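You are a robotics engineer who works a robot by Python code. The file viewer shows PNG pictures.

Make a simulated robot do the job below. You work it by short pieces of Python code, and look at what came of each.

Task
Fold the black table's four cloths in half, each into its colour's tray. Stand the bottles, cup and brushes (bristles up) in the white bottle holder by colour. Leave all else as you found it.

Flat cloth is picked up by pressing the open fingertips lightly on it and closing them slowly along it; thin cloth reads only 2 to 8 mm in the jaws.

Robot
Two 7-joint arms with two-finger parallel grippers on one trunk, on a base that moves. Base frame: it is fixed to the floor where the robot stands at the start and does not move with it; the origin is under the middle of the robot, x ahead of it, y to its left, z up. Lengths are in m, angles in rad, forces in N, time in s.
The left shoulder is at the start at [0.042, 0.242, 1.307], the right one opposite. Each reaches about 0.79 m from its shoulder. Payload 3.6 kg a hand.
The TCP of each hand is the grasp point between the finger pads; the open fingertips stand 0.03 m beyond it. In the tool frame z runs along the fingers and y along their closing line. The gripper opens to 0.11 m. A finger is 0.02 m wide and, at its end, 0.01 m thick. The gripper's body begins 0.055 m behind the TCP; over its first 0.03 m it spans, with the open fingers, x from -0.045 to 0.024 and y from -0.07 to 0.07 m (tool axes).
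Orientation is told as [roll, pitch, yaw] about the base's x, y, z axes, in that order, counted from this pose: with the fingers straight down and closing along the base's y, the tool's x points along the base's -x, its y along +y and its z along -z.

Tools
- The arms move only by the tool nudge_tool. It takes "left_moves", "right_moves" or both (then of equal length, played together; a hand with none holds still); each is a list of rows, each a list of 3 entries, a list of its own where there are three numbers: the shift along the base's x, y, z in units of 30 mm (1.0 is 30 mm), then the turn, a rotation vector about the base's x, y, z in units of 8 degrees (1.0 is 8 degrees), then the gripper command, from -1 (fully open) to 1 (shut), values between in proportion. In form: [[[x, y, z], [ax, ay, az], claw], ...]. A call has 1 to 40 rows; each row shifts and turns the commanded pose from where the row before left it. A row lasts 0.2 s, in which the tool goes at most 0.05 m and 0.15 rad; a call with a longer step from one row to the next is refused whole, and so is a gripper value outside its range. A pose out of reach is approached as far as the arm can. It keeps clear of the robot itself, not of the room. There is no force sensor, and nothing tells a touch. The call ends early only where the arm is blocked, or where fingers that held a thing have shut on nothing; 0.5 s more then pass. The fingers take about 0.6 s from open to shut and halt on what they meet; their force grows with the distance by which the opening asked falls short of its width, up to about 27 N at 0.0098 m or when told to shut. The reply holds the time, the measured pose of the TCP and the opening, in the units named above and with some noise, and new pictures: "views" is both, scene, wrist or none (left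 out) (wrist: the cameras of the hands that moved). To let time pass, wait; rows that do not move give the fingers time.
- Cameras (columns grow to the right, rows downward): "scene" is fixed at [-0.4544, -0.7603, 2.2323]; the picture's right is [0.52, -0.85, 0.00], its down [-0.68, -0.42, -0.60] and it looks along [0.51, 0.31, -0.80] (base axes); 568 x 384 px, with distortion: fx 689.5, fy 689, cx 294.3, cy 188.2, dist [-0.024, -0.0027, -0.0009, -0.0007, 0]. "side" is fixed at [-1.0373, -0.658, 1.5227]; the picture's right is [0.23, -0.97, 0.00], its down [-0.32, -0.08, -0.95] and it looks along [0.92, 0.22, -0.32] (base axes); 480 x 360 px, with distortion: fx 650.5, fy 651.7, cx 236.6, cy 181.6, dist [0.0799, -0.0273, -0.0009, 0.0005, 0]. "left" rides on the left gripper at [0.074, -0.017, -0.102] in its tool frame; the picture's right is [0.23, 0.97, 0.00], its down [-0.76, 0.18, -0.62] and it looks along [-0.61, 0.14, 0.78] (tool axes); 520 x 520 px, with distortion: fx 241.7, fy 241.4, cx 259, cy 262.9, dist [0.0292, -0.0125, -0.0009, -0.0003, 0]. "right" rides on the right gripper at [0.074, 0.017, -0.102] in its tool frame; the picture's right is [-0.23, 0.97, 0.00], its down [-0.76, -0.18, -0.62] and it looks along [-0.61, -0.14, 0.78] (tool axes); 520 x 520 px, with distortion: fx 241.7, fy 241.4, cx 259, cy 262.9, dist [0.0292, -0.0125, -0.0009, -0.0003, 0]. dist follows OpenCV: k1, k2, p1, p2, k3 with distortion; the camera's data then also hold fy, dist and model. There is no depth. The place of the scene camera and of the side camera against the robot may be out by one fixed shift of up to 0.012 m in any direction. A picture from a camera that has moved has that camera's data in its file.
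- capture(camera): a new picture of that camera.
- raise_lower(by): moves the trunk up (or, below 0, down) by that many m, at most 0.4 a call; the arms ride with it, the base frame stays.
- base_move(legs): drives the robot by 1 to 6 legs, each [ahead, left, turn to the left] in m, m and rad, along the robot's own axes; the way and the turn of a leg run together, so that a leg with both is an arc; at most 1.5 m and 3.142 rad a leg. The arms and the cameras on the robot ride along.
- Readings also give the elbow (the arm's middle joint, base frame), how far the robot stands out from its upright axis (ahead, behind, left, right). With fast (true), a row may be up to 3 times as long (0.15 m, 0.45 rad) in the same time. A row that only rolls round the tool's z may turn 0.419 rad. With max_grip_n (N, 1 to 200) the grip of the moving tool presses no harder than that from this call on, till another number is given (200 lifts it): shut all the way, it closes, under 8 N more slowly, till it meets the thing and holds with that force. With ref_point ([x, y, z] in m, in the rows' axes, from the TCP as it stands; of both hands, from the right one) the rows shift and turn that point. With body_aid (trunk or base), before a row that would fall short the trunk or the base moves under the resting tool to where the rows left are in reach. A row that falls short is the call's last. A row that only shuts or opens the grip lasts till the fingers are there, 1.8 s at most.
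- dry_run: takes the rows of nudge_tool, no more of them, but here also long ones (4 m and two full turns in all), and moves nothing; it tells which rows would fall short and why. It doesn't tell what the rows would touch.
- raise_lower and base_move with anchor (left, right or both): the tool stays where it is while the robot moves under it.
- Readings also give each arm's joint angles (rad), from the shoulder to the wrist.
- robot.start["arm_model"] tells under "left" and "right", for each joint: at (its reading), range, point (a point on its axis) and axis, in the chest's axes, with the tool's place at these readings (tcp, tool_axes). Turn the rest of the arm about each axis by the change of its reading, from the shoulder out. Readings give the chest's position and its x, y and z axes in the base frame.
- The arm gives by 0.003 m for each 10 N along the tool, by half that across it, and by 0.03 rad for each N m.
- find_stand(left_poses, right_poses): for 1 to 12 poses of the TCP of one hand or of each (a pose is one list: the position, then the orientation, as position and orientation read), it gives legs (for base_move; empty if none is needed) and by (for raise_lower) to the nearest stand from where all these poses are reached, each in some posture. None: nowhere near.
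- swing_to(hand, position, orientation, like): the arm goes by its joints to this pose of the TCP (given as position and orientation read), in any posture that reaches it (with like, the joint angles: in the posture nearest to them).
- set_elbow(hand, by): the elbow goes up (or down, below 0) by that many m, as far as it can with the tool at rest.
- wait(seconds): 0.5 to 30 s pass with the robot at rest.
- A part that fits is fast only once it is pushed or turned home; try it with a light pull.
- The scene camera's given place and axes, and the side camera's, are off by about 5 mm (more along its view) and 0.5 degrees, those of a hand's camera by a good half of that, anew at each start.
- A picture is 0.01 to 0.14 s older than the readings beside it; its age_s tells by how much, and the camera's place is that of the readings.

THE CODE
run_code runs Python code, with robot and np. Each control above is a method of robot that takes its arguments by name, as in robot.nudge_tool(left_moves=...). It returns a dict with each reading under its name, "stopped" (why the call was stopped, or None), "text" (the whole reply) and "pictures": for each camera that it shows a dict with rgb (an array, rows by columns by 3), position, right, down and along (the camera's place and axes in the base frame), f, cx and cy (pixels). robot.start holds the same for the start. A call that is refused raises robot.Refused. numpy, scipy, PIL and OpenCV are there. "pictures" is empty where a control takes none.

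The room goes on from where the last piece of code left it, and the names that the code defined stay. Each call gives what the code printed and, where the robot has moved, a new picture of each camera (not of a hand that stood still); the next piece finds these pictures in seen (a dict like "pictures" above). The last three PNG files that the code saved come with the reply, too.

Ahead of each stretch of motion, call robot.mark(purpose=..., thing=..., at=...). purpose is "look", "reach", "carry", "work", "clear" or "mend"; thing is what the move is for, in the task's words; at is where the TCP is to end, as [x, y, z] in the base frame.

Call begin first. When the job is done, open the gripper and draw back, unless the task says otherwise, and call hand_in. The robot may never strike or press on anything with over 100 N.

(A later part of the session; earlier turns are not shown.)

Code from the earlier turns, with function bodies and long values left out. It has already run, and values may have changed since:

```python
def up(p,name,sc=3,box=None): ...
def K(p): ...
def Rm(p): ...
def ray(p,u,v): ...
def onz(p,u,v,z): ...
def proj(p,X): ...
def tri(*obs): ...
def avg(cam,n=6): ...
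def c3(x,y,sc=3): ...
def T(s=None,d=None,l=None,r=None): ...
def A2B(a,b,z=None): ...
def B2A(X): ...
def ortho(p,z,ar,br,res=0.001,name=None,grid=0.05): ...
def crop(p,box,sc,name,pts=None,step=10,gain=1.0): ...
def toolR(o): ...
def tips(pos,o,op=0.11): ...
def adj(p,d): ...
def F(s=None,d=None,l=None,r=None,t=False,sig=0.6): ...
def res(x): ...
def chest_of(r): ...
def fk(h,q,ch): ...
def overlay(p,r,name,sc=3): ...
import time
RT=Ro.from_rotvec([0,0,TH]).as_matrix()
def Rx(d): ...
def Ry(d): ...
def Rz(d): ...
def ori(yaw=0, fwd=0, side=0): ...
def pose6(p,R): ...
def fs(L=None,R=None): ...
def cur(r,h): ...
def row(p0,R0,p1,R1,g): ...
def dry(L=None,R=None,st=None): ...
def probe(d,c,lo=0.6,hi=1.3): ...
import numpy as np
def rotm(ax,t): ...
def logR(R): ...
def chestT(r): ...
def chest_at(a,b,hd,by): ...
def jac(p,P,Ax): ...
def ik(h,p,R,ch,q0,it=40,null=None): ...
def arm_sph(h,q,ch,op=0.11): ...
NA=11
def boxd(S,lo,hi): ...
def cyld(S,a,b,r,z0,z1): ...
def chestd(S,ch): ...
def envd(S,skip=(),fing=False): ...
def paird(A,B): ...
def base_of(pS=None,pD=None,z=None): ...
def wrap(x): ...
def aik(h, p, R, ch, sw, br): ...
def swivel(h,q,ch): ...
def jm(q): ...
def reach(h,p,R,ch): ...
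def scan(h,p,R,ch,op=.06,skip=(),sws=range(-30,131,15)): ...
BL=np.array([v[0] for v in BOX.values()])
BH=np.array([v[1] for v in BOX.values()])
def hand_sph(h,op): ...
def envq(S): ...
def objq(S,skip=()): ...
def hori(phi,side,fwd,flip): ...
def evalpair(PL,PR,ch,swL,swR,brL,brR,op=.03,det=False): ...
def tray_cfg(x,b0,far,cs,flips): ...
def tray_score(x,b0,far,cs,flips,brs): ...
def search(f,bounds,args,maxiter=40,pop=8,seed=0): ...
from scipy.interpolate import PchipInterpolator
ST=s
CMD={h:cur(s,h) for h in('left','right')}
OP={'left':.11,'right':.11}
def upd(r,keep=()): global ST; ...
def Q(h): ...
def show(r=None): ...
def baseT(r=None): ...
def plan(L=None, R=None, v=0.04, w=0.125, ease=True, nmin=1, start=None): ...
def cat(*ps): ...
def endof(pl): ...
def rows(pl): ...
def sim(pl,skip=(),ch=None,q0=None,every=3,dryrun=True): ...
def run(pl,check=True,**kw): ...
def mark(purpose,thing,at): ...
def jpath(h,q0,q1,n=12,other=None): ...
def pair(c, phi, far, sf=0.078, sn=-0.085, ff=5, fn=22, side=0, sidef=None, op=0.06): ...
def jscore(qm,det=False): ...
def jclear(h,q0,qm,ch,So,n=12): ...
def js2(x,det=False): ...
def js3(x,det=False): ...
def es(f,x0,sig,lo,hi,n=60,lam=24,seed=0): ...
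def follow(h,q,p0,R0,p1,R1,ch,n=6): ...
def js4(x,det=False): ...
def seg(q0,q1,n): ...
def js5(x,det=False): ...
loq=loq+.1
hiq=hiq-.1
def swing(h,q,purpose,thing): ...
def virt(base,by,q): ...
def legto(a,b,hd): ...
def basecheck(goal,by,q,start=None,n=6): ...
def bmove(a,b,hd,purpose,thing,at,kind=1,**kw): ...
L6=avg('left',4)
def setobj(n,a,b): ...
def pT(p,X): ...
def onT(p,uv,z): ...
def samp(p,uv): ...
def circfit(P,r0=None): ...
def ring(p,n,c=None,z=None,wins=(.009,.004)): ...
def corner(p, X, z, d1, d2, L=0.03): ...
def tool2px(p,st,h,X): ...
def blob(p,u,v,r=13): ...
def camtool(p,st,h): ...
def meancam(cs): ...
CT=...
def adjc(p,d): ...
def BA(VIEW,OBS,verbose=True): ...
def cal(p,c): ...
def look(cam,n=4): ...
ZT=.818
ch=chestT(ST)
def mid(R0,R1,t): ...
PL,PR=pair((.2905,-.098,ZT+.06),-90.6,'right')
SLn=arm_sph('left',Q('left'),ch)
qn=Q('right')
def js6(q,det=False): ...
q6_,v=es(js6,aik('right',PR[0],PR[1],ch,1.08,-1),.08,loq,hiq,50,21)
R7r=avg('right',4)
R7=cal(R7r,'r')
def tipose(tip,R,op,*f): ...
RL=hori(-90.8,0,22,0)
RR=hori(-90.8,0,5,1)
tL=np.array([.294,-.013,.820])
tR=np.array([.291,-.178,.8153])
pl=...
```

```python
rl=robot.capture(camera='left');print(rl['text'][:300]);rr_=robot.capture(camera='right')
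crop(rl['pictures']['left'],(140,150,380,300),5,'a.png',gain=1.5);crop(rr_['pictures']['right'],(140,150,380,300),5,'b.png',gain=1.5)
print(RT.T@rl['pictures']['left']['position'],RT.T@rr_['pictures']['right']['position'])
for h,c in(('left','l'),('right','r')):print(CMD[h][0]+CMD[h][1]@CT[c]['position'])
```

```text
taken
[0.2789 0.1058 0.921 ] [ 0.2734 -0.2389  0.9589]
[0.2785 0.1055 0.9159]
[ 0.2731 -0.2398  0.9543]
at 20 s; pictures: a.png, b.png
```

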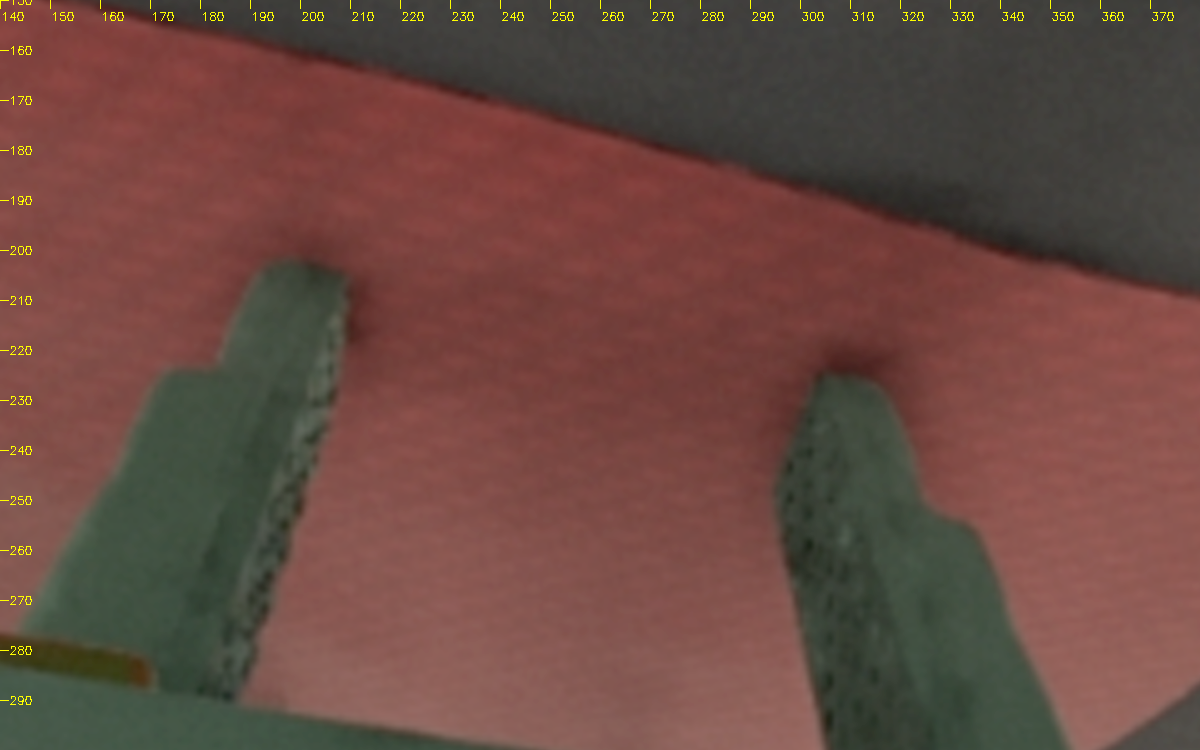

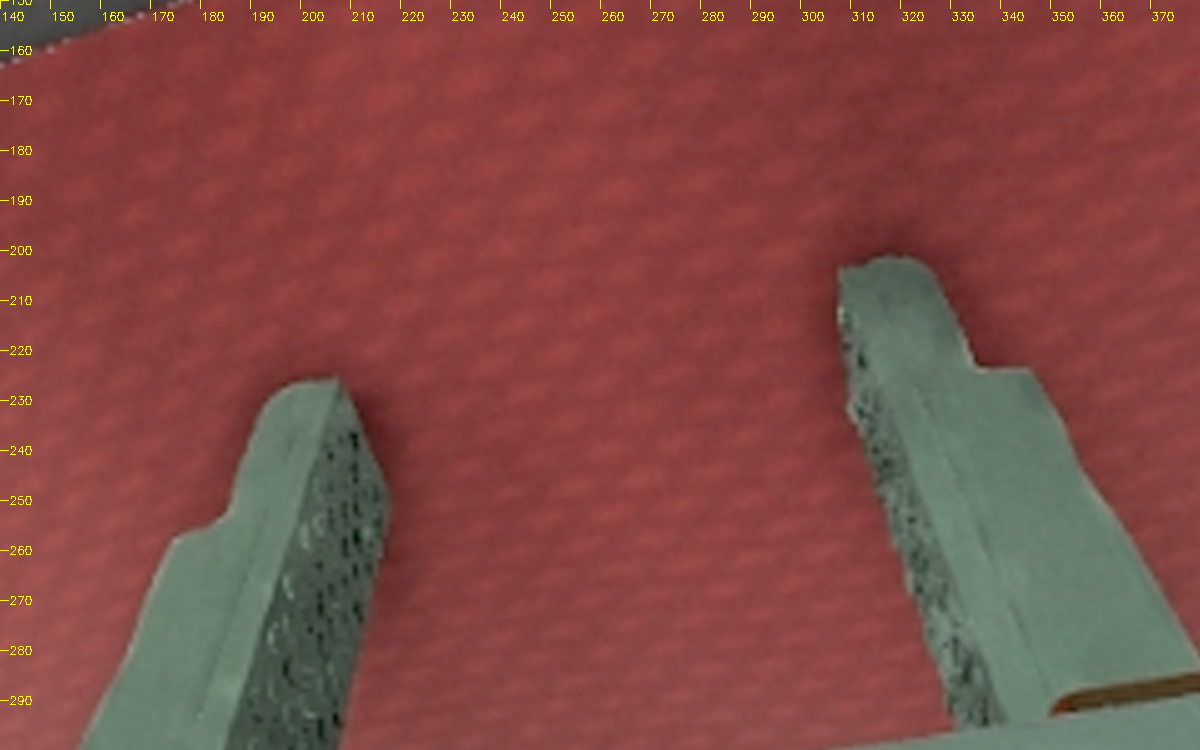

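```python
def hold(h,dz=0,op=None,d=(0,0,0)): return (CMD[h][0]+np.array(d)+[0,0,dz],CMD[h][1],OP[h] if op is None else op)
mark('work','red cloth',CMD['left'][0])
pl={h:[hold(h,.002,o) for o in np.linspace(.055,.03,6)] for h in('left','right')}
r=run(pl)
```

```text
t 22.1 stopped None base [-0.06  -0.137  3.001] chest z 1.309 pitch 3.4
  left [ 0.2948 -0.0019  0.8536] dcmd [ 0.7 -0.1  3.8] 0.011 op 0.0308 q [ 0.36  0.49 -0.77  1.74  1.35 -1.63 -0.42] sw 50 table 38 0.081
  right [ 0.2903 -0.1744  0.8498] dcmd [-0.7  1.   2.6] 0.007 op 0.0308 q [ 0.58  0.25 -1.13  1.63  1.27 -2.12  0.32] sw 63 table 37 0.083
at 22 s; pictures: scene, right, left, side
```

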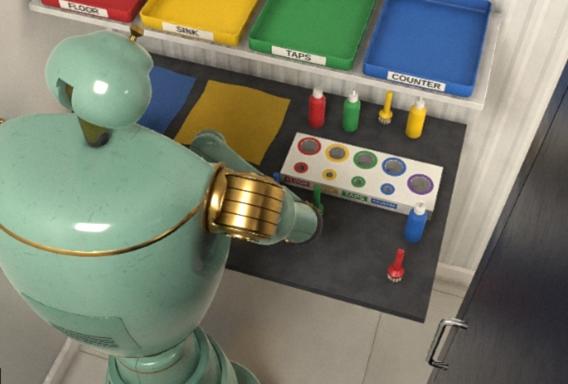

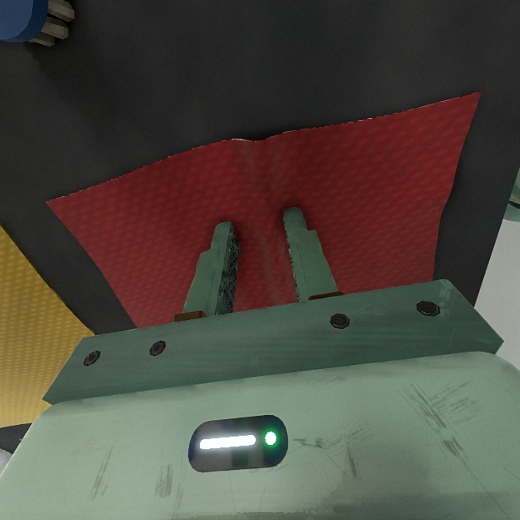

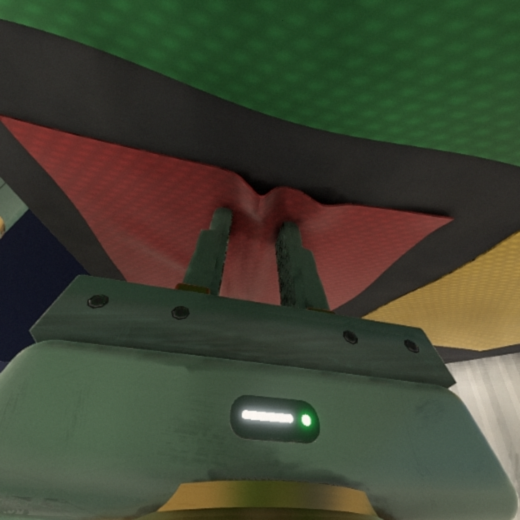

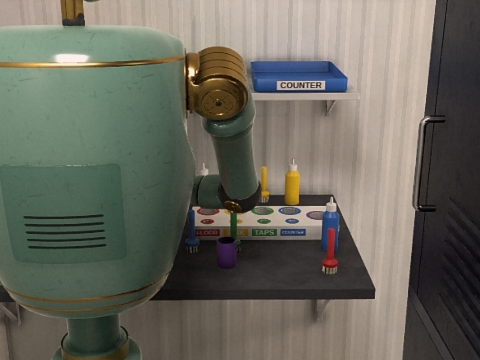

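```python
pl={h:[hold(h,0,o) for o in (.025,.02,.015,.008,0,0)] for h in('left','right')}
r=run(pl)
L8=look('left',3);R8=look('right',3)
crop(L8,(0,80,520,340),2.7,'a.png',gain=1.5,step=0);crop(R8,(0,60,520,340),2.7,'b.png',gain=1.5,step=0)
```

```text
t 29.1 stopped None base [-0.06  -0.137  3.001] chest z 1.309 pitch 3.4
  left [ 0.2955 -0.0017  0.8539] dcmd [1.3 0.  4.1] 0.010 op 0.0027 q [ 0.36  0.5  -0.77  1.74  1.35 -1.62 -0.42] sw 50 table 38 0.081
  right [ 0.2896 -0.1738  0.8502] dcmd [-1.4  1.6  3. ] 0.006 op 0.0023 q [ 0.58  0.25 -1.13  1.63  1.27 -2.12  0.32] sw 63 table 37 0.084
at 29 s; pictures: scene, right, left, side, a.png, b.png
```

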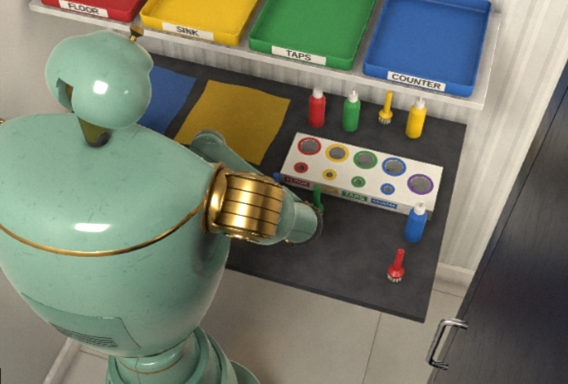

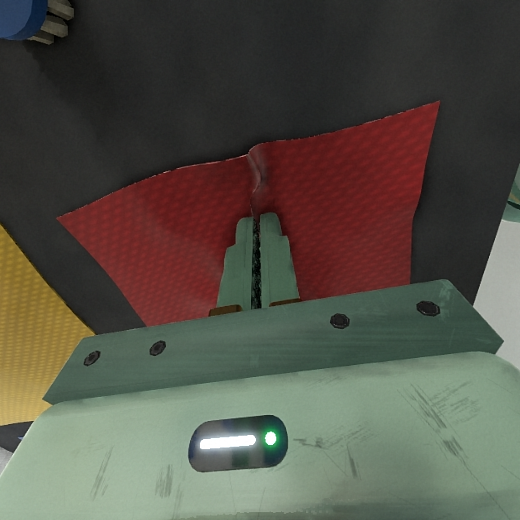

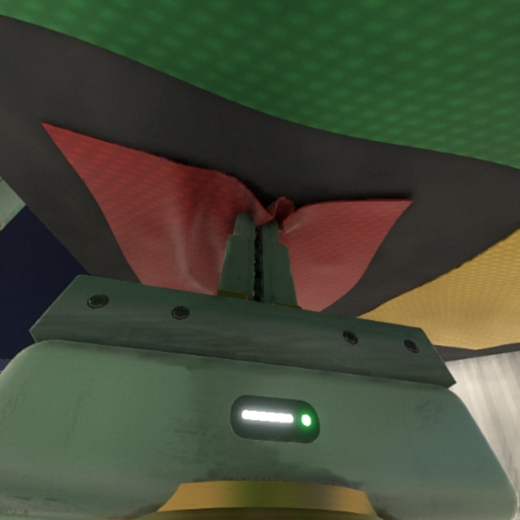

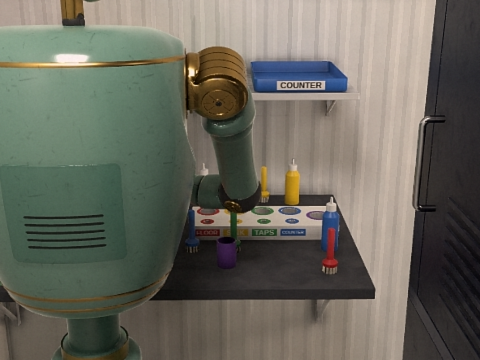

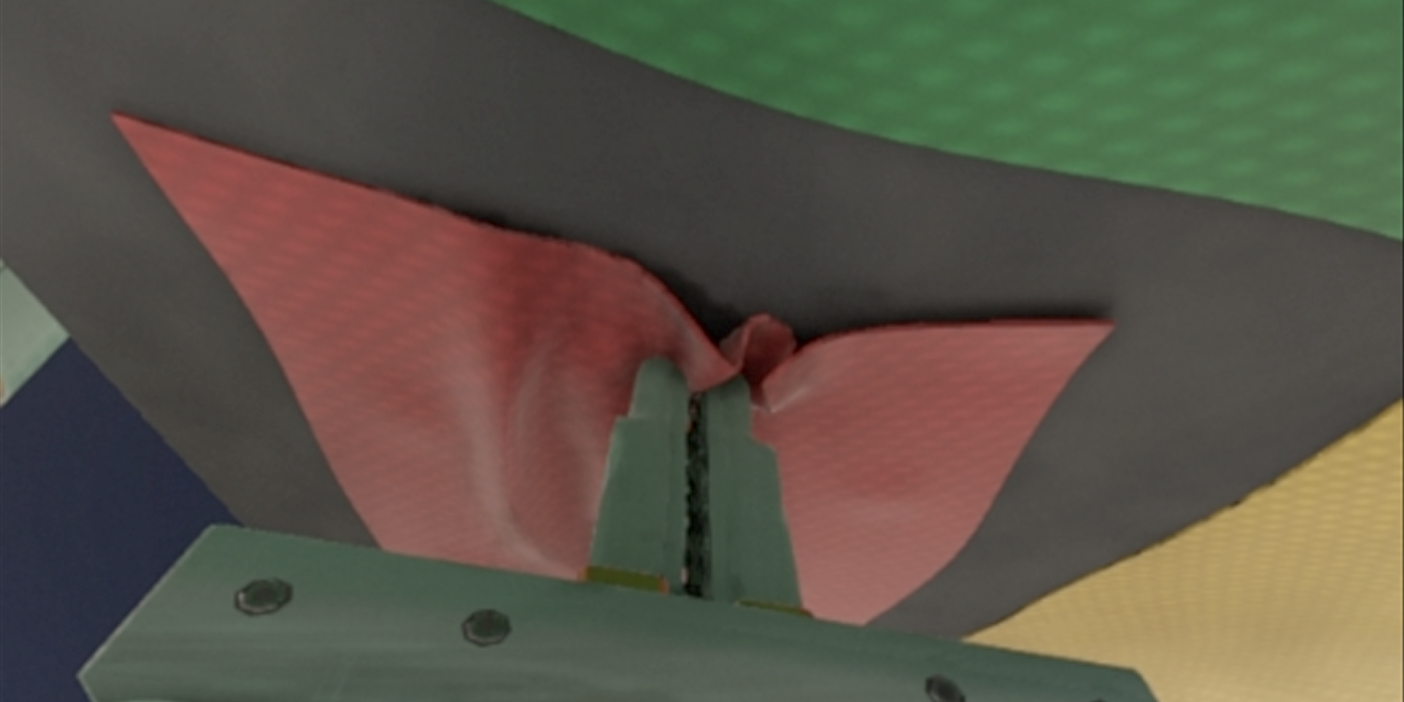

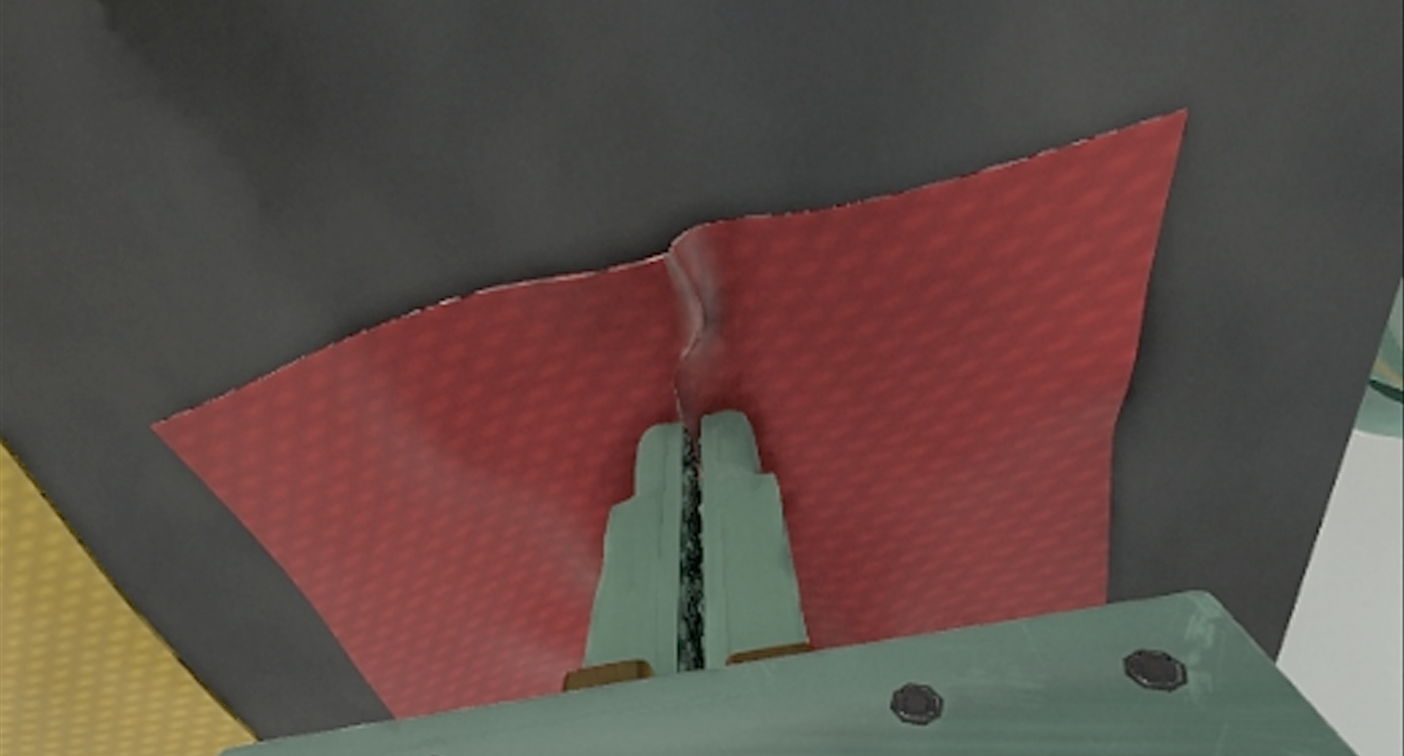

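```python
src6=r'''
H2=('left','right')
def marg(q,ch,op=.005,skip=()):
    m={};SS=[]
    for h in H2:
        S=arm_sph(h,q[h],ch,op);SS.append(S);D=envq(S);qq=q[h].copy();qq[3]=min(max(qq[3],1),qq[3] if qq[3]>1 else 1)
        m[h[0]+'jm']=jm(qq)*.15;m[h[0]+'str']=(q[h][3]-.45)*.12;m[h[0]+'arm']=min(D[:NA].min(),objq(S[:NA],skip).min())-.005
        m[h[0]+'hand']=min(D[NA:].min(),objq(S[NA:],skip).min())+.012;m[h[0]+'chest']=chestd(S[3:],ch).min()-.01
    m['pair']=paird(*SS)-.01;return m
def walk(q,ch,W,m,tag,n=3,op=.005):
    # W: list of (PL,PR)
    q=dict(q)
    for k,P in enumerate(W):
        P0={h:fk(h,q[h],ch)[:2] for h in H2}
        for t in np.linspace(0,1,n+1)[1:]:
            for h,X in zip(H2,P):
                p0,R0=P0[h];rv=logR(X[1]@R0.T);an=np.linalg.norm(rv)+1e-9
                q[h],e=ik(h,p0+(X[0]-p0)*t,rotm(rv/an,an*t)@R0,ch,q[h],it=6);m[tag+h[0]+'e']=min(m.get(tag+h[0]+'e',1),.1-e*5)
            for a,v in marg(q,ch,op).items(): m[tag+a]=min(m.get(tag+a,1),v)
    return q
def ride(q,b0,b1,by,m,tag,n=4):
    for t in np.linspace(0,1,n+1)[1:]:
        for a,v in marg(q,chest_at(*(np.array(b0)+(np.array(b1)-b0)*t),by)).items(): m[tag+a]=min(m.get(tag+a,1),v)
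def low(m,n=8): return {k:round(float(v),3) for k,v in sorted(m.items(),key=lambda x:x[1])[:n]}
def softmin(m,T=.008):
    v=np.minimum(np.array(list(m.values())),.07);return -T*np.log(np.exp(-(v-v.min())/T).sum())+v.min()
ZF=1.2
def trayway(b0,far,phi,ff,fn,tf,tn,sf,sn,ac=.604):
    sg=1 if far=='right' else -1;W=[]
    for off,z,k in((.06,ZF+.16,.55),(.072,ZF+.10,.7),(.015,ZF+.05,.9),(-.045,ZF+.012,1)):
        W.append(pair(np.array([ac,b0,z])+Rz(phi)@[0,sg*off,0],phi,far,sf,sn,ff,fn,sg*tn*k,sg*tf*k,0))
    return W
'''
exec(src6)
qn={h:Q(h) for h in H2};b_now=baseT()
def redway(x,det=False):
    ab,bb,hd,by,phi,ff,fn,tf,tn,ma,mb,mz,mphi=x;m={};ch=chest_at(*b_now,by)
    q={h:ik(h,CMD[h][0]+[0,0,by],CMD[h][1],ch,qn[h])[0] for h in H2}
    Wm=pair((ma,mb,mz),mphi,'right',.08,-.085,(5+ff)/2,(22+fn)/2,tn*.4,tf*.4,0)
    q=walk(q,ch,[Wm],m,'A',4);ride(q,b_now,(ab,bb,hd),by,m,'B');ch=chest_at(ab,bb,hd,by)
    W=trayway(.192,'right',phi,ff,fn,tf,tn,.08,-.085)
    q=walk(q,ch,W[:1],m,'C',4);q=walk(q,ch,W[1:],m,'D',1)
    c=-softmin(m)+.0002*(abs(fn-22)+abs(ff-5))+.0003*abs(phi)
    return (c,low(m,12),q) if det else c
t0=time.time()
lo=np.array([-.03,-.2,20,.1,-12,5,22,28,25,.2,-.35,1.35,-100]);hi=np.array([.02,.05,60,.33,12,35,45,40,40,.45,.1,1.37,-40])
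xr,v=es(redway,[.02,-.06,45,.19,-8,17,38,30,25,.36,-.15,1.36,-70],[.01,.03,5,.03,3,4,4,3,3,.03,.05,.005,8],lo,hi,36,18)
print(np.round(xr,3),redway(xr,True),time.time()-t0)
```

```text
[  0.019  -0.031  38.643   0.238  -8.81   21.192  31.119  30.068  25.      0.41   -0.28    1.361 -50.661] (np.float64(-0.0010229299722322063), {'Dljm': 0.02, 'Dlhand': 0.02, 'Drhand': 0.022, 'Blarm': 0.032, 'Dlchest': 0.035, 'Crstr': 0.036, 'Drstr': 0.036, 'Dlarm': 0.036, 'Clarm': 0.037, 'Cljm': 0.037, 'Crhand': 0.039, 'Aljm': 0.048}, {'left': array([ 0.8496, -0.2702, -1.1744,  1.1488,  0.5914, -1.5995,  0.7448]), 'right': array([ 0.7063,  0.5417, -0.605 ,  1.4059,  0.9686, -1.3891, -1.3804])}) 30.462687730789185
at 29 s; pictures: none, as the robot has not moved
```

```python
def trunk(by,purpose,thing,h='left',**kw):
    mark(purpose,thing,CMD[h][0]+[0,0,by]);r=robot.raise_lower(by=float(by),**kw);upd(r);show();return r
r=trunk(.24,'work','red cloth')
```

```text
t 32.6 stopped None base [-0.06  -0.137  3.001] chest z 1.549 pitch 0.2
  left [ 0.2946 -0.0019  1.0894] dcmd [0. 0. 0.] 0.000 op 0.0023 q [ 0.54  0.59 -1.08  1.66  1.42 -1.39 -0.42] sw 67 lwall 4 0.066
  right [ 0.2908 -0.1747  1.0867] dcmd [0. 0. 0.] 0.000 op 0.0023 q [ 0.64  0.26 -1.24  1.55  1.3  -1.98  0.28] sw 70 shelf 39 0.101
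at 33 s; pictures: scene, right, left, side
```

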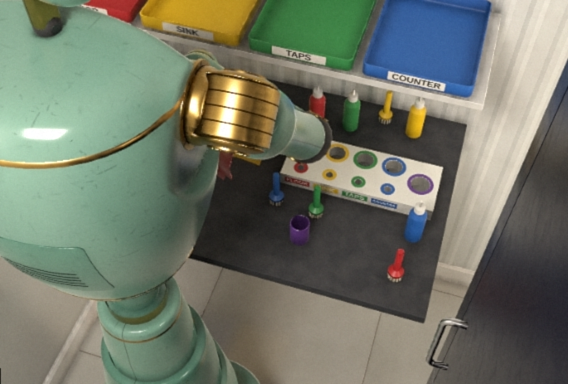

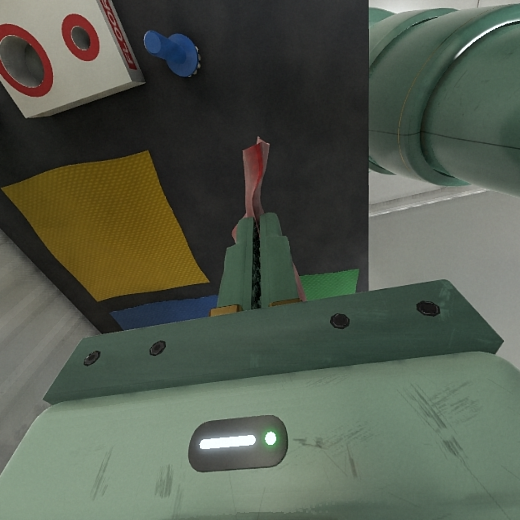

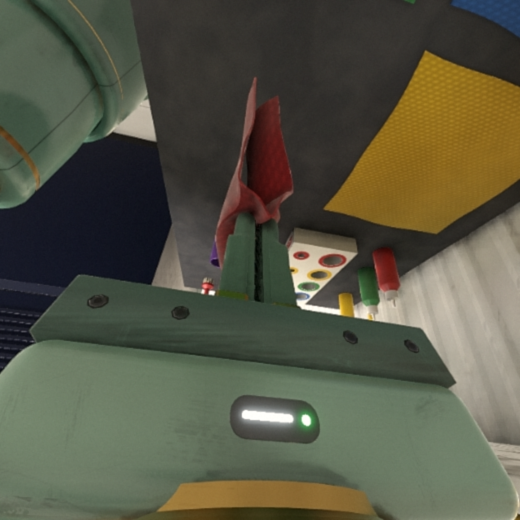

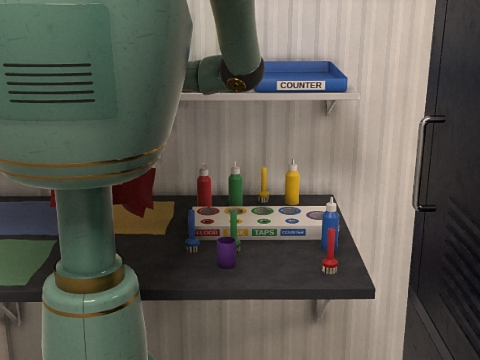

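```python
D9=look('side',6);L9=look('left',3);R9=look('right',3)
def ona(p,u,v,a):
    o,d=ray(p,u,v);o=RT.T@o;d=RT.T@d;return o+d*(a-o[0])/d[0]
def onb(p,u,v,b):
    o,d=ray(p,u,v);o=RT.T@o;d=RT.T@d;return o+d*(b-o[1])/d[1]
crop(D9,(60,140,200,240),8,'a.png',gain=1.8);crop(L9,(170,50,350,290),4.5,'b.png',gain=1.6);crop(R9,(180,110,340,320),5,'c.png',gain=1.5)
for uv in((143,217),(153,207),(115,213)):print(ona(D9,*uv,.29))
qn={h:Q(h) for h in H2};b_now=baseT();BY=.24
def redway(x,det=False):
    ab,bb,hd,phi,ff,fn,tf,tn,ma,mb,mz,mphi=x;m={};by=BY;ch=chest_at(*b_now,by)
    Wm=pair((ma,mb,mz),mphi,'right',.08,-.085,(5+ff)/2,(22+fn)/2,tn*.4,tf*.4,0)
    q=walk(qn,ch,[Wm],m,'A',4);ride(q,b_now,(ab,bb,hd),by,m,'B');ch=chest_at(ab,bb,hd,by)
    W=trayway(.192,'right',phi,ff,fn,tf,tn,.08,-.085)
    q=walk(q,ch,W[:1],m,'C',4);q=walk(q,ch,W[1:],m,'D',1)
    c=-softmin(m)+.0002*(abs(fn-22)+abs(ff-5))+.0004*abs(phi)
    return (c,low(m,12),q) if det else c
xr2,v=es(redway,np.delete(xr,3),[.005,.02,4,3,4,4,3,3,.03,.05,.005,8],np.delete(lo,3),np.delete(hi,3),30,18)
print(np.round(xr2,3),redway(xr2,True))
```

```text
[ 0.29   -0.1866  0.9308]
[ 0.29   -0.2114  0.9564]
[ 0.29   -0.1207  0.9411]
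[  0.02   -0.055  42.253  -4.04   20.018  36.679  30.772  25.234   0.419  -0.297   1.368 -40.   ] (np.float64(-0.0015533641479243039), {'Dlhand': 0.02, 'Dljm': 0.021, 'Drhand': 0.022, 'Crstr': 0.032, 'Drstr': 0.032, 'Crhand': 0.035, 'Clarm': 0.037, 'Dlarm': 0.04, 'Dlchest': 0.04, 'Aljm': 0.044, 'Bljm': 0.044, 'Cljm': 0.046}, {'left': array([ 0.9156, -0.2641, -1.3195,  1.1155,  0.5809, -1.4532,  0.8352]), 'right': array([ 0.7689,  0.6298, -0.7158,  1.3526,  1.0763, -1.2691, -1.4459])})
at 33 s; pictures: a.png, b.png, c.png
```

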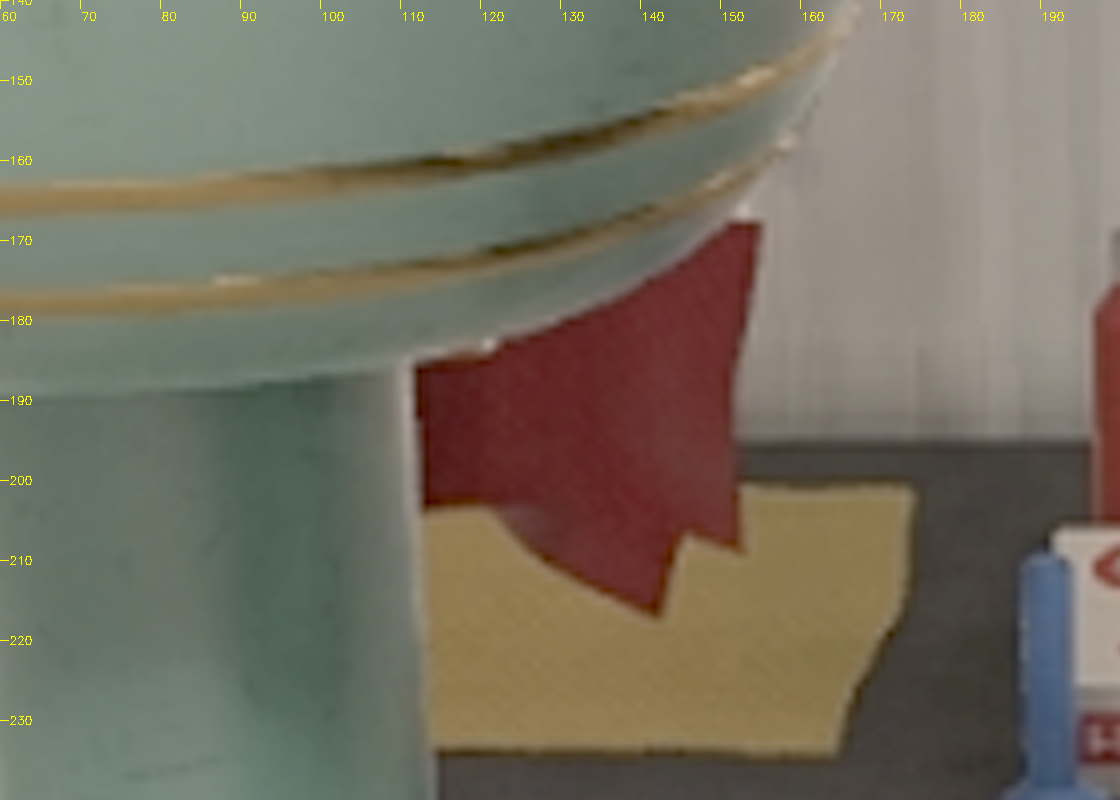

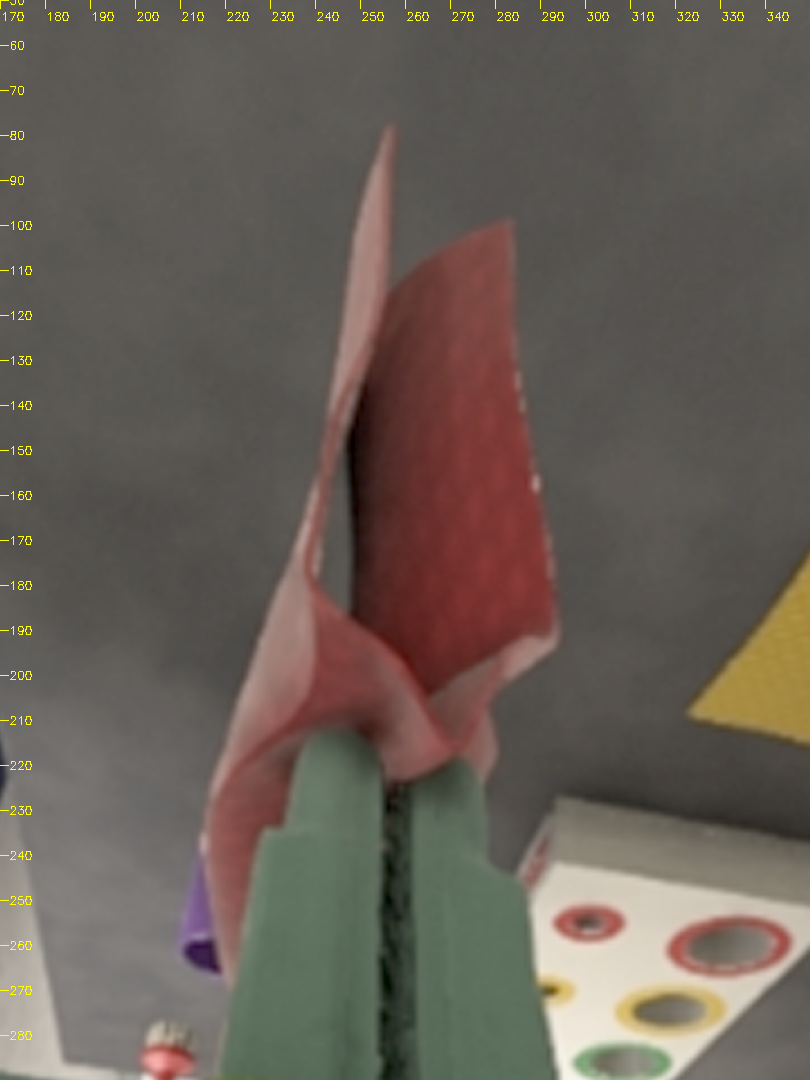

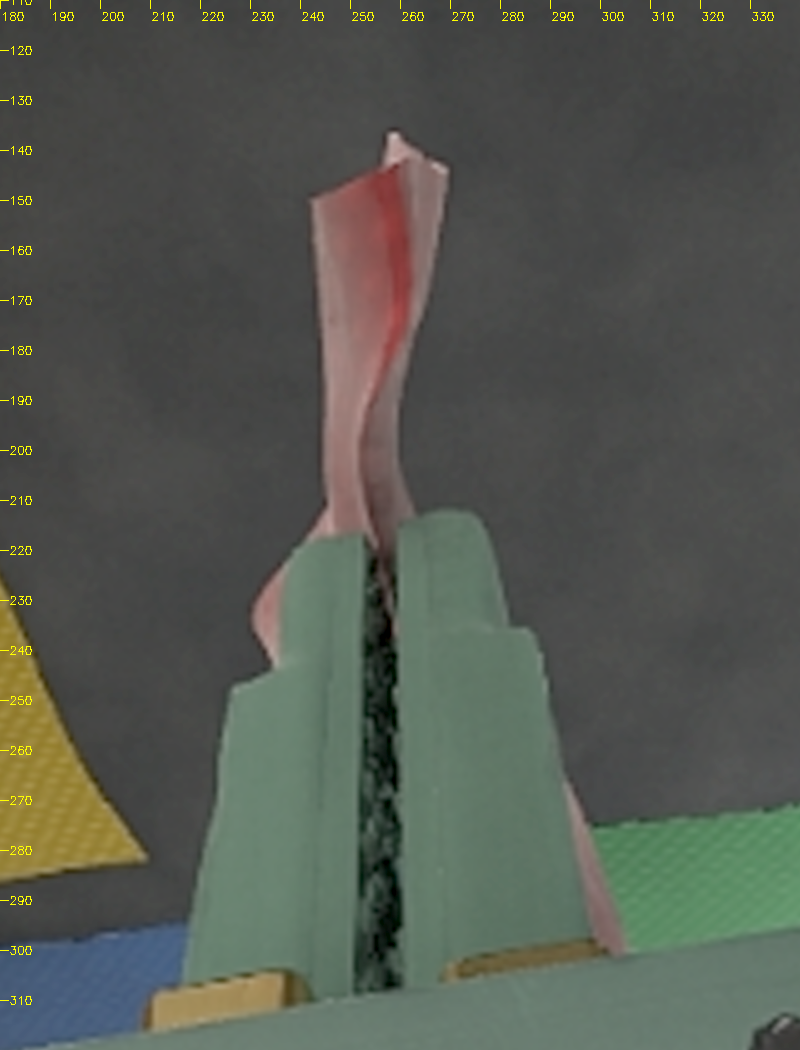

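```python
src7=r'''
# pair state: [a,b,z,phi,ff,fn,tf,tn,sf,sn]; tf,tn signed side tilts
def pst(x,far,op=0): return pair(x[:3],x[3],far,x[8],x[9],x[4],x[5],x[7],x[6],op)
def pair_now(far,st=None):
    nr='left' if far=='right' else 'right';P=st or CMD
    tf_=P[far][0]+.03*P[far][1][:,2];tn_=P[nr][0]+.03*P[nr][1][:,2];d=tf_-tn_;phi=np.degrees(np.arctan2(d[1],d[0]));L=np.linalg.norm(d[:2]);o=[]
    for h in(far,nr):
        z=Rz(-phi)@P[h][1][:,2];o.append((np.degrees(np.arcsin(z[0])),np.degrees(np.arctan2(z[1],-z[2]))))
    sf=L*.08/.165;return np.r_[tf_-d*.08/.165,phi,o[0][0],o[1][0],o[0][1],o[1][1],sf,sf-L]
def pairplan(X,far,v=.035,w=.11,op=0,sp=None,ease=True):
    X=np.array(X,float);T=[0]
    for i in range(1,len(X)):
        A,B=pst(X[i-1],far),pst(X[i],far)
        T.append(T[-1]+max(max(np.linalg.norm(a[0]-b[0])/v,np.linalg.norm(logR(b[1]@a[1].T))/w,.1) for a,b in zip(A,B))/(sp[i-1] if sp else 1))
    f=PchipInterpolator(T,X);N=int(np.ceil(T[-1]+2))
    s_=np.ones(N)
    if N>=5:s_[0]=s_[-1]=.33;s_[1]=s_[-2]=.7
    t=np.cumsum(s_)/s_.sum()*T[-1];Y=f(np.minimum(t,T[-1]));P=[pst(y,far,op) for y in Y]
    return {'left':[p[0] for p in P],'right':[p[1] for p in P]},Y
def clothd(x):
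    S=np.array([np.r_[x[:3]+Rz(x[3])@[s_,0,-d],.012] for s_ in(-.125,-.06,0,.06,.125) for d in(0,.06,.118)])
    d=np.maximum(BL[None]-S[:,None,:3],S[:,None,:3]-BH[None]);D=np.linalg.norm(np.maximum(d,0),axis=2)+np.minimum(d.max(2),0)-.012
    return min(D.min(),objq(S).min())
def traystates(b0,far,phi,ff,fn,tf,tn,sf,sn,ac=.604):
    sg=1 if far=='right' else -1
    return [np.r_[np.array([ac,b0,z])+Rz(phi)@[0,sg*off,0],phi,ff,fn,sg*tf*k,sg*tn*k,sf,sn] for off,z,k in((.05,ZF+.175,.55),(.072,ZF+.122,.7),(.02,ZF+.062,.9),(-.045,ZF+.012,1))]
def walkp(q,ch,X,far,m,tag,n=3,cloth=True):
    for a,b in zip(X,X[1:]):
        Y=[a+(b-a)*t for t in np.linspace(0,1,n+1)[1:]]
        q=walk(q,ch,[pst(y,far) for y in Y],m,tag,1)
        if cloth:m[tag+'cloth']=min([m.get(tag+'cloth',1)]+[clothd(y)+.025 for y in Y])
    return q
def moved(x,b0,b1):
    y=np.array(x);y[:2]=np.array(b1[:2])+Rz(b1[2]-b0[2])[:2,:2]@(y[:2]-np.array(b0[:2]));y[3]+=b1[2]-b0[2];return y
'''
exec(src7)
x0=pair_now('right');print(x0)
def redway(x,det=False):
    ab,bb,hd,phi,ff,fn,tf,tn,ma,mb,mphi=x;m={};ch=chestT(ST);T_=traystates(.192,'right',phi,ff,fn,tf,tn,.081,-.086)
    xm=(x0+T_[0])/2;xm[:4]=ma,mb,ZF+.178,mphi;x1=(x0+xm)/2;x1[0]=.3;x1[2]=1.27
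    q=walkp(qn,ch,[x0,x1,xm],'right',m,'A');ride(q,b_now,(ab,bb,hd),BY,m,'B');ch=chest_at(ab,bb,hd,BY);xm2=moved(xm,b_now,(ab,bb,hd))
    q=walkp(q,ch,[xm2,T_[0]],'right',m,'C',4);q=walkp(q,ch,T_,'right',m,'D',1,False)
    c=-softmin(m)+.0002*(abs(fn-22)+abs(ff-5))+.0004*abs(phi)+.01*(np.linalg.norm(xm[:2]-x0[:2])+np.linalg.norm(xm2[:2]-T_[0][:2]))
    return (c,low(m,12),q,[x0,x1,xm],xm2,T_) if det else c
lo=np.array([-.03,-.2,20,-12,5,22,28,25,.2,-.35,-100]);hi=np.array([.018,.05,60,12,35,45,40,40,.45,.1,-40])
xr3,v=es(redway,[.018,-.055,42,-4,20,36,30,25,.35,-.22,-58],[.005,.015,3,2,3,3,2,2,.03,.04,6],lo,hi,28,18)
d=redway(xr3,True);print(np.round(xr3,3),*d,sep='\n')
pl,Y=pairplan(d[3],'right');sim(pl)
```

```text
[  0.2926  -0.0976   1.0591 -91.2779   4.5824  21.8868   0.1558   0.1963   0.0795  -0.0845]
[  0.018  -0.055  41.359  -4.533  22.13   32.067  31.529  25.      0.357  -0.332 -46.513]
0.004273478149993796
{'Dljm': 0.017, 'Drhand': 0.019, 'Dlhand': 0.023, 'Drstr': 0.033, 'Clarm': 0.036, 'Crjm': 0.037, 'Ccloth': 0.038, 'Dlarm': 0.039, 'Aljm': 0.04, 'Bljm': 0.04, 'Crhand': 0.041, 'Crstr': 0.041}
{'left': array([ 0.9915, -0.286 , -1.3677,  1.0517,  0.7215, -1.5093,  0.8772]), 'right': array([ 0.6664,  0.4798, -0.4672,  1.3527,  0.9228, -1.3622, -1.5296])}
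[array([  0.2926,  -0.0976,   1.0591, -91.2779,   4.5824,  21.8868,   0.1558,   0.1963,   0.0795,  -0.0845]), array([  0.3   ,  -0.2145,   1.27  , -68.8952,   8.9694,  24.4319,   4.452 ,   3.5847,   0.0799,  -0.0849]), array([  0.3573,  -0.3315,   1.378 , -46.5125,  13.3564,  26.977 ,   8.7483,   6.9732,   0.0803,  -0.0853])]
[ 0.4659  0.0518  1.378  -8.1551 13.3564 26.977   8.7483  6.9732  0.0803 -0.0853]
[array([ 0.608 ,  0.2418,  1.375 , -4.5334, 22.1304, 32.0673, 17.3407, 13.75  ,  0.081 , -0.086 ]), array([ 0.6097,  0.2638,  1.322 , -4.5334, 22.1304, 32.0673, 22.07  , 17.5   ,  0.081 , -0.086 ]), array([ 0.6056,  0.2119,  1.262 , -4.5334, 22.1304, 32.0673, 28.3758, 22.5   ,  0.081 , -0.086 ]), array([ 0.6004,  0.1471,  1.212 , -4.5334, 22.1304, 32.0673, 31.5286, 25.    ,  0.081 , -0.086 ])]
 0 |l e0.000 jm0.83 rc0.44 sw 67 lwall/4 0.066 bb#t/24 0.308 ch0.16 |r e0.000 jm0.69 rc0.46 sw 69 shelf/39 0.100 bb#t/12 0.185 ch0.12 pair 0.101
 3 |l e0.000 jm0.56 rc0.38 sw 67 lwall/4 0.063 bb#t/24 0.330 ch0.16 |r e0.000 jm0.58 rc0.41 sw 69 tfgreen/38 0.101 bb#t/12 0.241 ch0.15 pair 0.099
 6 |l e0.000 jm0.38 rc0.34 sw 66 lwall/4 0.093 bb#t/24 0.366 ch0.12 |r e0.000 jm0.44 rc0.37 sw 71 tfgreen/38 0.129 bb#t/11 0.310 ch0.17 pair 0.097
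 9 |l e0.000 jm0.36 rc0.34 sw 65 lwall/4 0.156 bb#t/12 0.405 ch0.08 |r e0.000 jm0.37 rc0.35 sw 70 tfgreen/12 0.128 bb#t/24 0.376 ch0.19 pair 0.096
12 |l e0.000 jm0.38 rc0.39 sw 63 lwall/0 0.206 bb#t/12 0.441 ch0.07 |r e0.000 jm0.31 rc0.37 sw 64 tfgreen/12 0.140 gb#t/24 0.436 ch0.22 pair 0.093
14 |l e0.000 jm0.27 rc0.42 sw 62 lwall/0 0.206 bb#t/12 0.455 ch0.08 |r e0.000 jm0.29 rc0.38 sw 61 tfgreen/11 0.150 gb#t/24 0.454 ch0.22 pair 0.092
N 15 {'left': array([ 1.3 , -0.13, -1.29,  1.8 ,  1.66, -2.17,  1.6 ]), 'right': array([ 1.06,  0.82, -0.77,  1.96,  2.14, -2.58, -0.38])}
DRY: every row is in reach
at 33 s; pictures: scene, side
```

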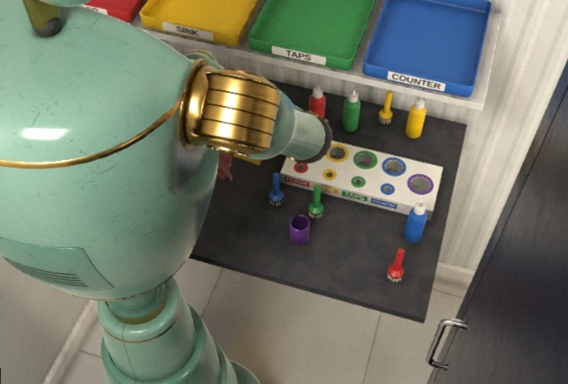

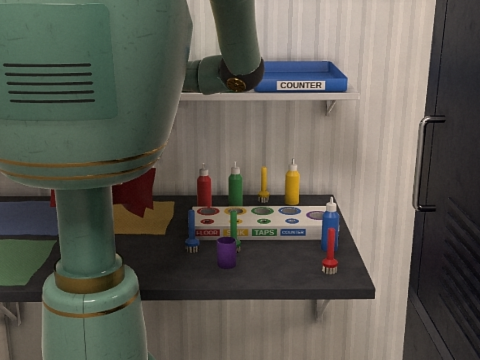

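```python
mark('carry','red cloth',pl['left'][-1][0]);r=run(pl)
if r and not r['stopped']:
    basecheck(xr3[:3],BY,{h:Q(h) for h in H2},n=3)
    r=bmove(*xr3[:3],'carry','red cloth',pst(d[4],'right')[0][0])
    print(pair_now('right'))
```

```text
t 37.2 stopped None base [-0.06  -0.137  3.001] chest z 1.550 pitch 0.2
  left [ 0.2866 -0.2617  1.4048] dcmd [-0.3  0.3  0.3] 0.004 op 0.0023 q [ 1.31 -0.12 -1.29  1.82  1.66 -2.15  1.6 ] sw 62 lwall 0 0.207
  right [ 0.404  -0.3885  1.4067] dcmd [-0.6 -0.8 -0.1] 0.008 op 0.0023 q [ 1.13  0.86 -0.86  1.97  2.1  -2.48 -0.43] sw 65 tfgreen 11 0.151
[-0.06  -0.137  3.001] | l [ 0.285 -0.264  1.404] lwall/0 0.210 obj 0.455 | r [ 0.403 -0.391  1.408] tfgreen/11 0.151 obj 0.454
[-0.034 -0.11  15.787] | l [ 0.33  -0.158  1.404] tfyellow/24 0.183 obj 0.467 | r [ 0.474 -0.255  1.408] tfgreen/24 0.141 obj 0.450
[-0.008 -0.082 28.573] | l [ 0.358 -0.048  1.404] lwall/4 0.111 obj 0.507 | r [ 0.519 -0.112  1.408] tfyellow/24 0.150 obj 0.474
[ 0.018 -0.055 41.359] | l [0.367 0.059 1.404] lwall/4 0.048 obj 0.565 | r [0.539 0.033 1.408] tlyellow/24 0.142 obj 0.486
t 40.4 stopped None base [ 0.015 -0.051 41.504] chest z 1.550 pitch 0.1
  left [0.3667 0.0634 1.4049] dcmd [0. 0. 0.] 0.000 op 0.0023 q [ 1.31 -0.12 -1.29  1.82  1.66 -2.15  1.6 ] sw 62 lwall 4 0.045
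  right [0.5378 0.0368 1.4061] dcmd [0. 0. 0.] 0.000 op 0.0023 q [ 1.12  0.86 -0.86  1.97  2.1  -2.48 -0.43] sw 65 tlyellow 24 0.140
[ 0.4656  0.052   1.3778 -8.5096 13.6027 27.0555  8.6388  7.1222  0.0808 -0.0858]
at 41 s; pictures: scene, right, left, side
```

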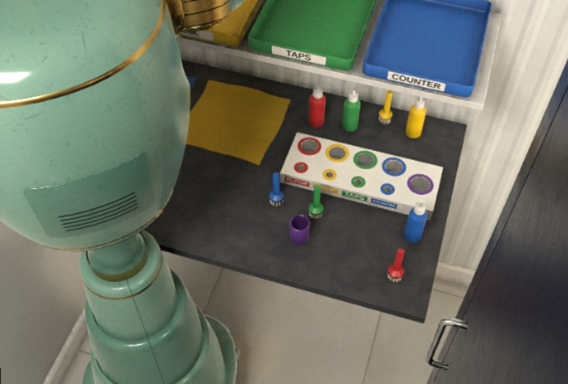

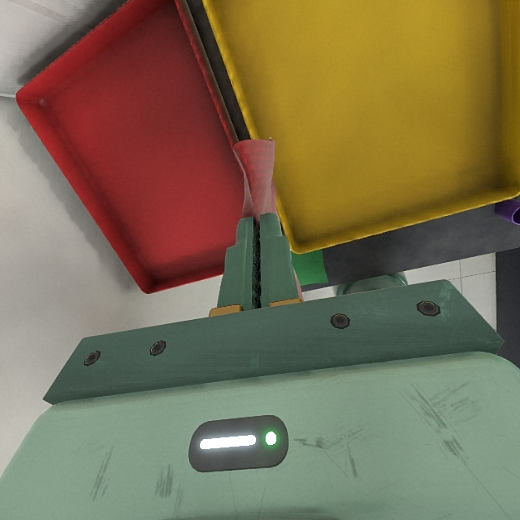

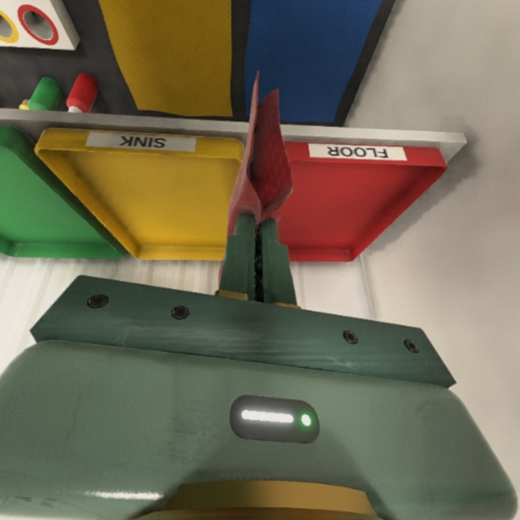

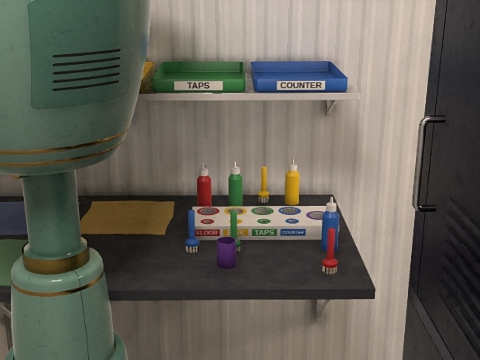

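```python
L10=look('left',3);R10=look('right',3)
a=ortho(R10,1.235,(0.42,0.8),(-0.22,0.42),res=.0006,name='a.png');b=ortho(L10,1.235,(0.42,0.8),(-0.45,0.42),res=.0007,name='b.png');c=ortho(R10,1.2,(0.42,0.8),(-0.22,0.42),res=.0006,name='c.png')
print(RT.T@tri((R10,16.5,96),(L10,353,260))[0],RT.T@tri((R10,146,293),(L10,446.5,166))[0])
```

```text
[0.7527 0.3186 1.2258] [0.4607 0.3086 1.2313]
at 43 s; pictures: a.png, b.png, c.png
```

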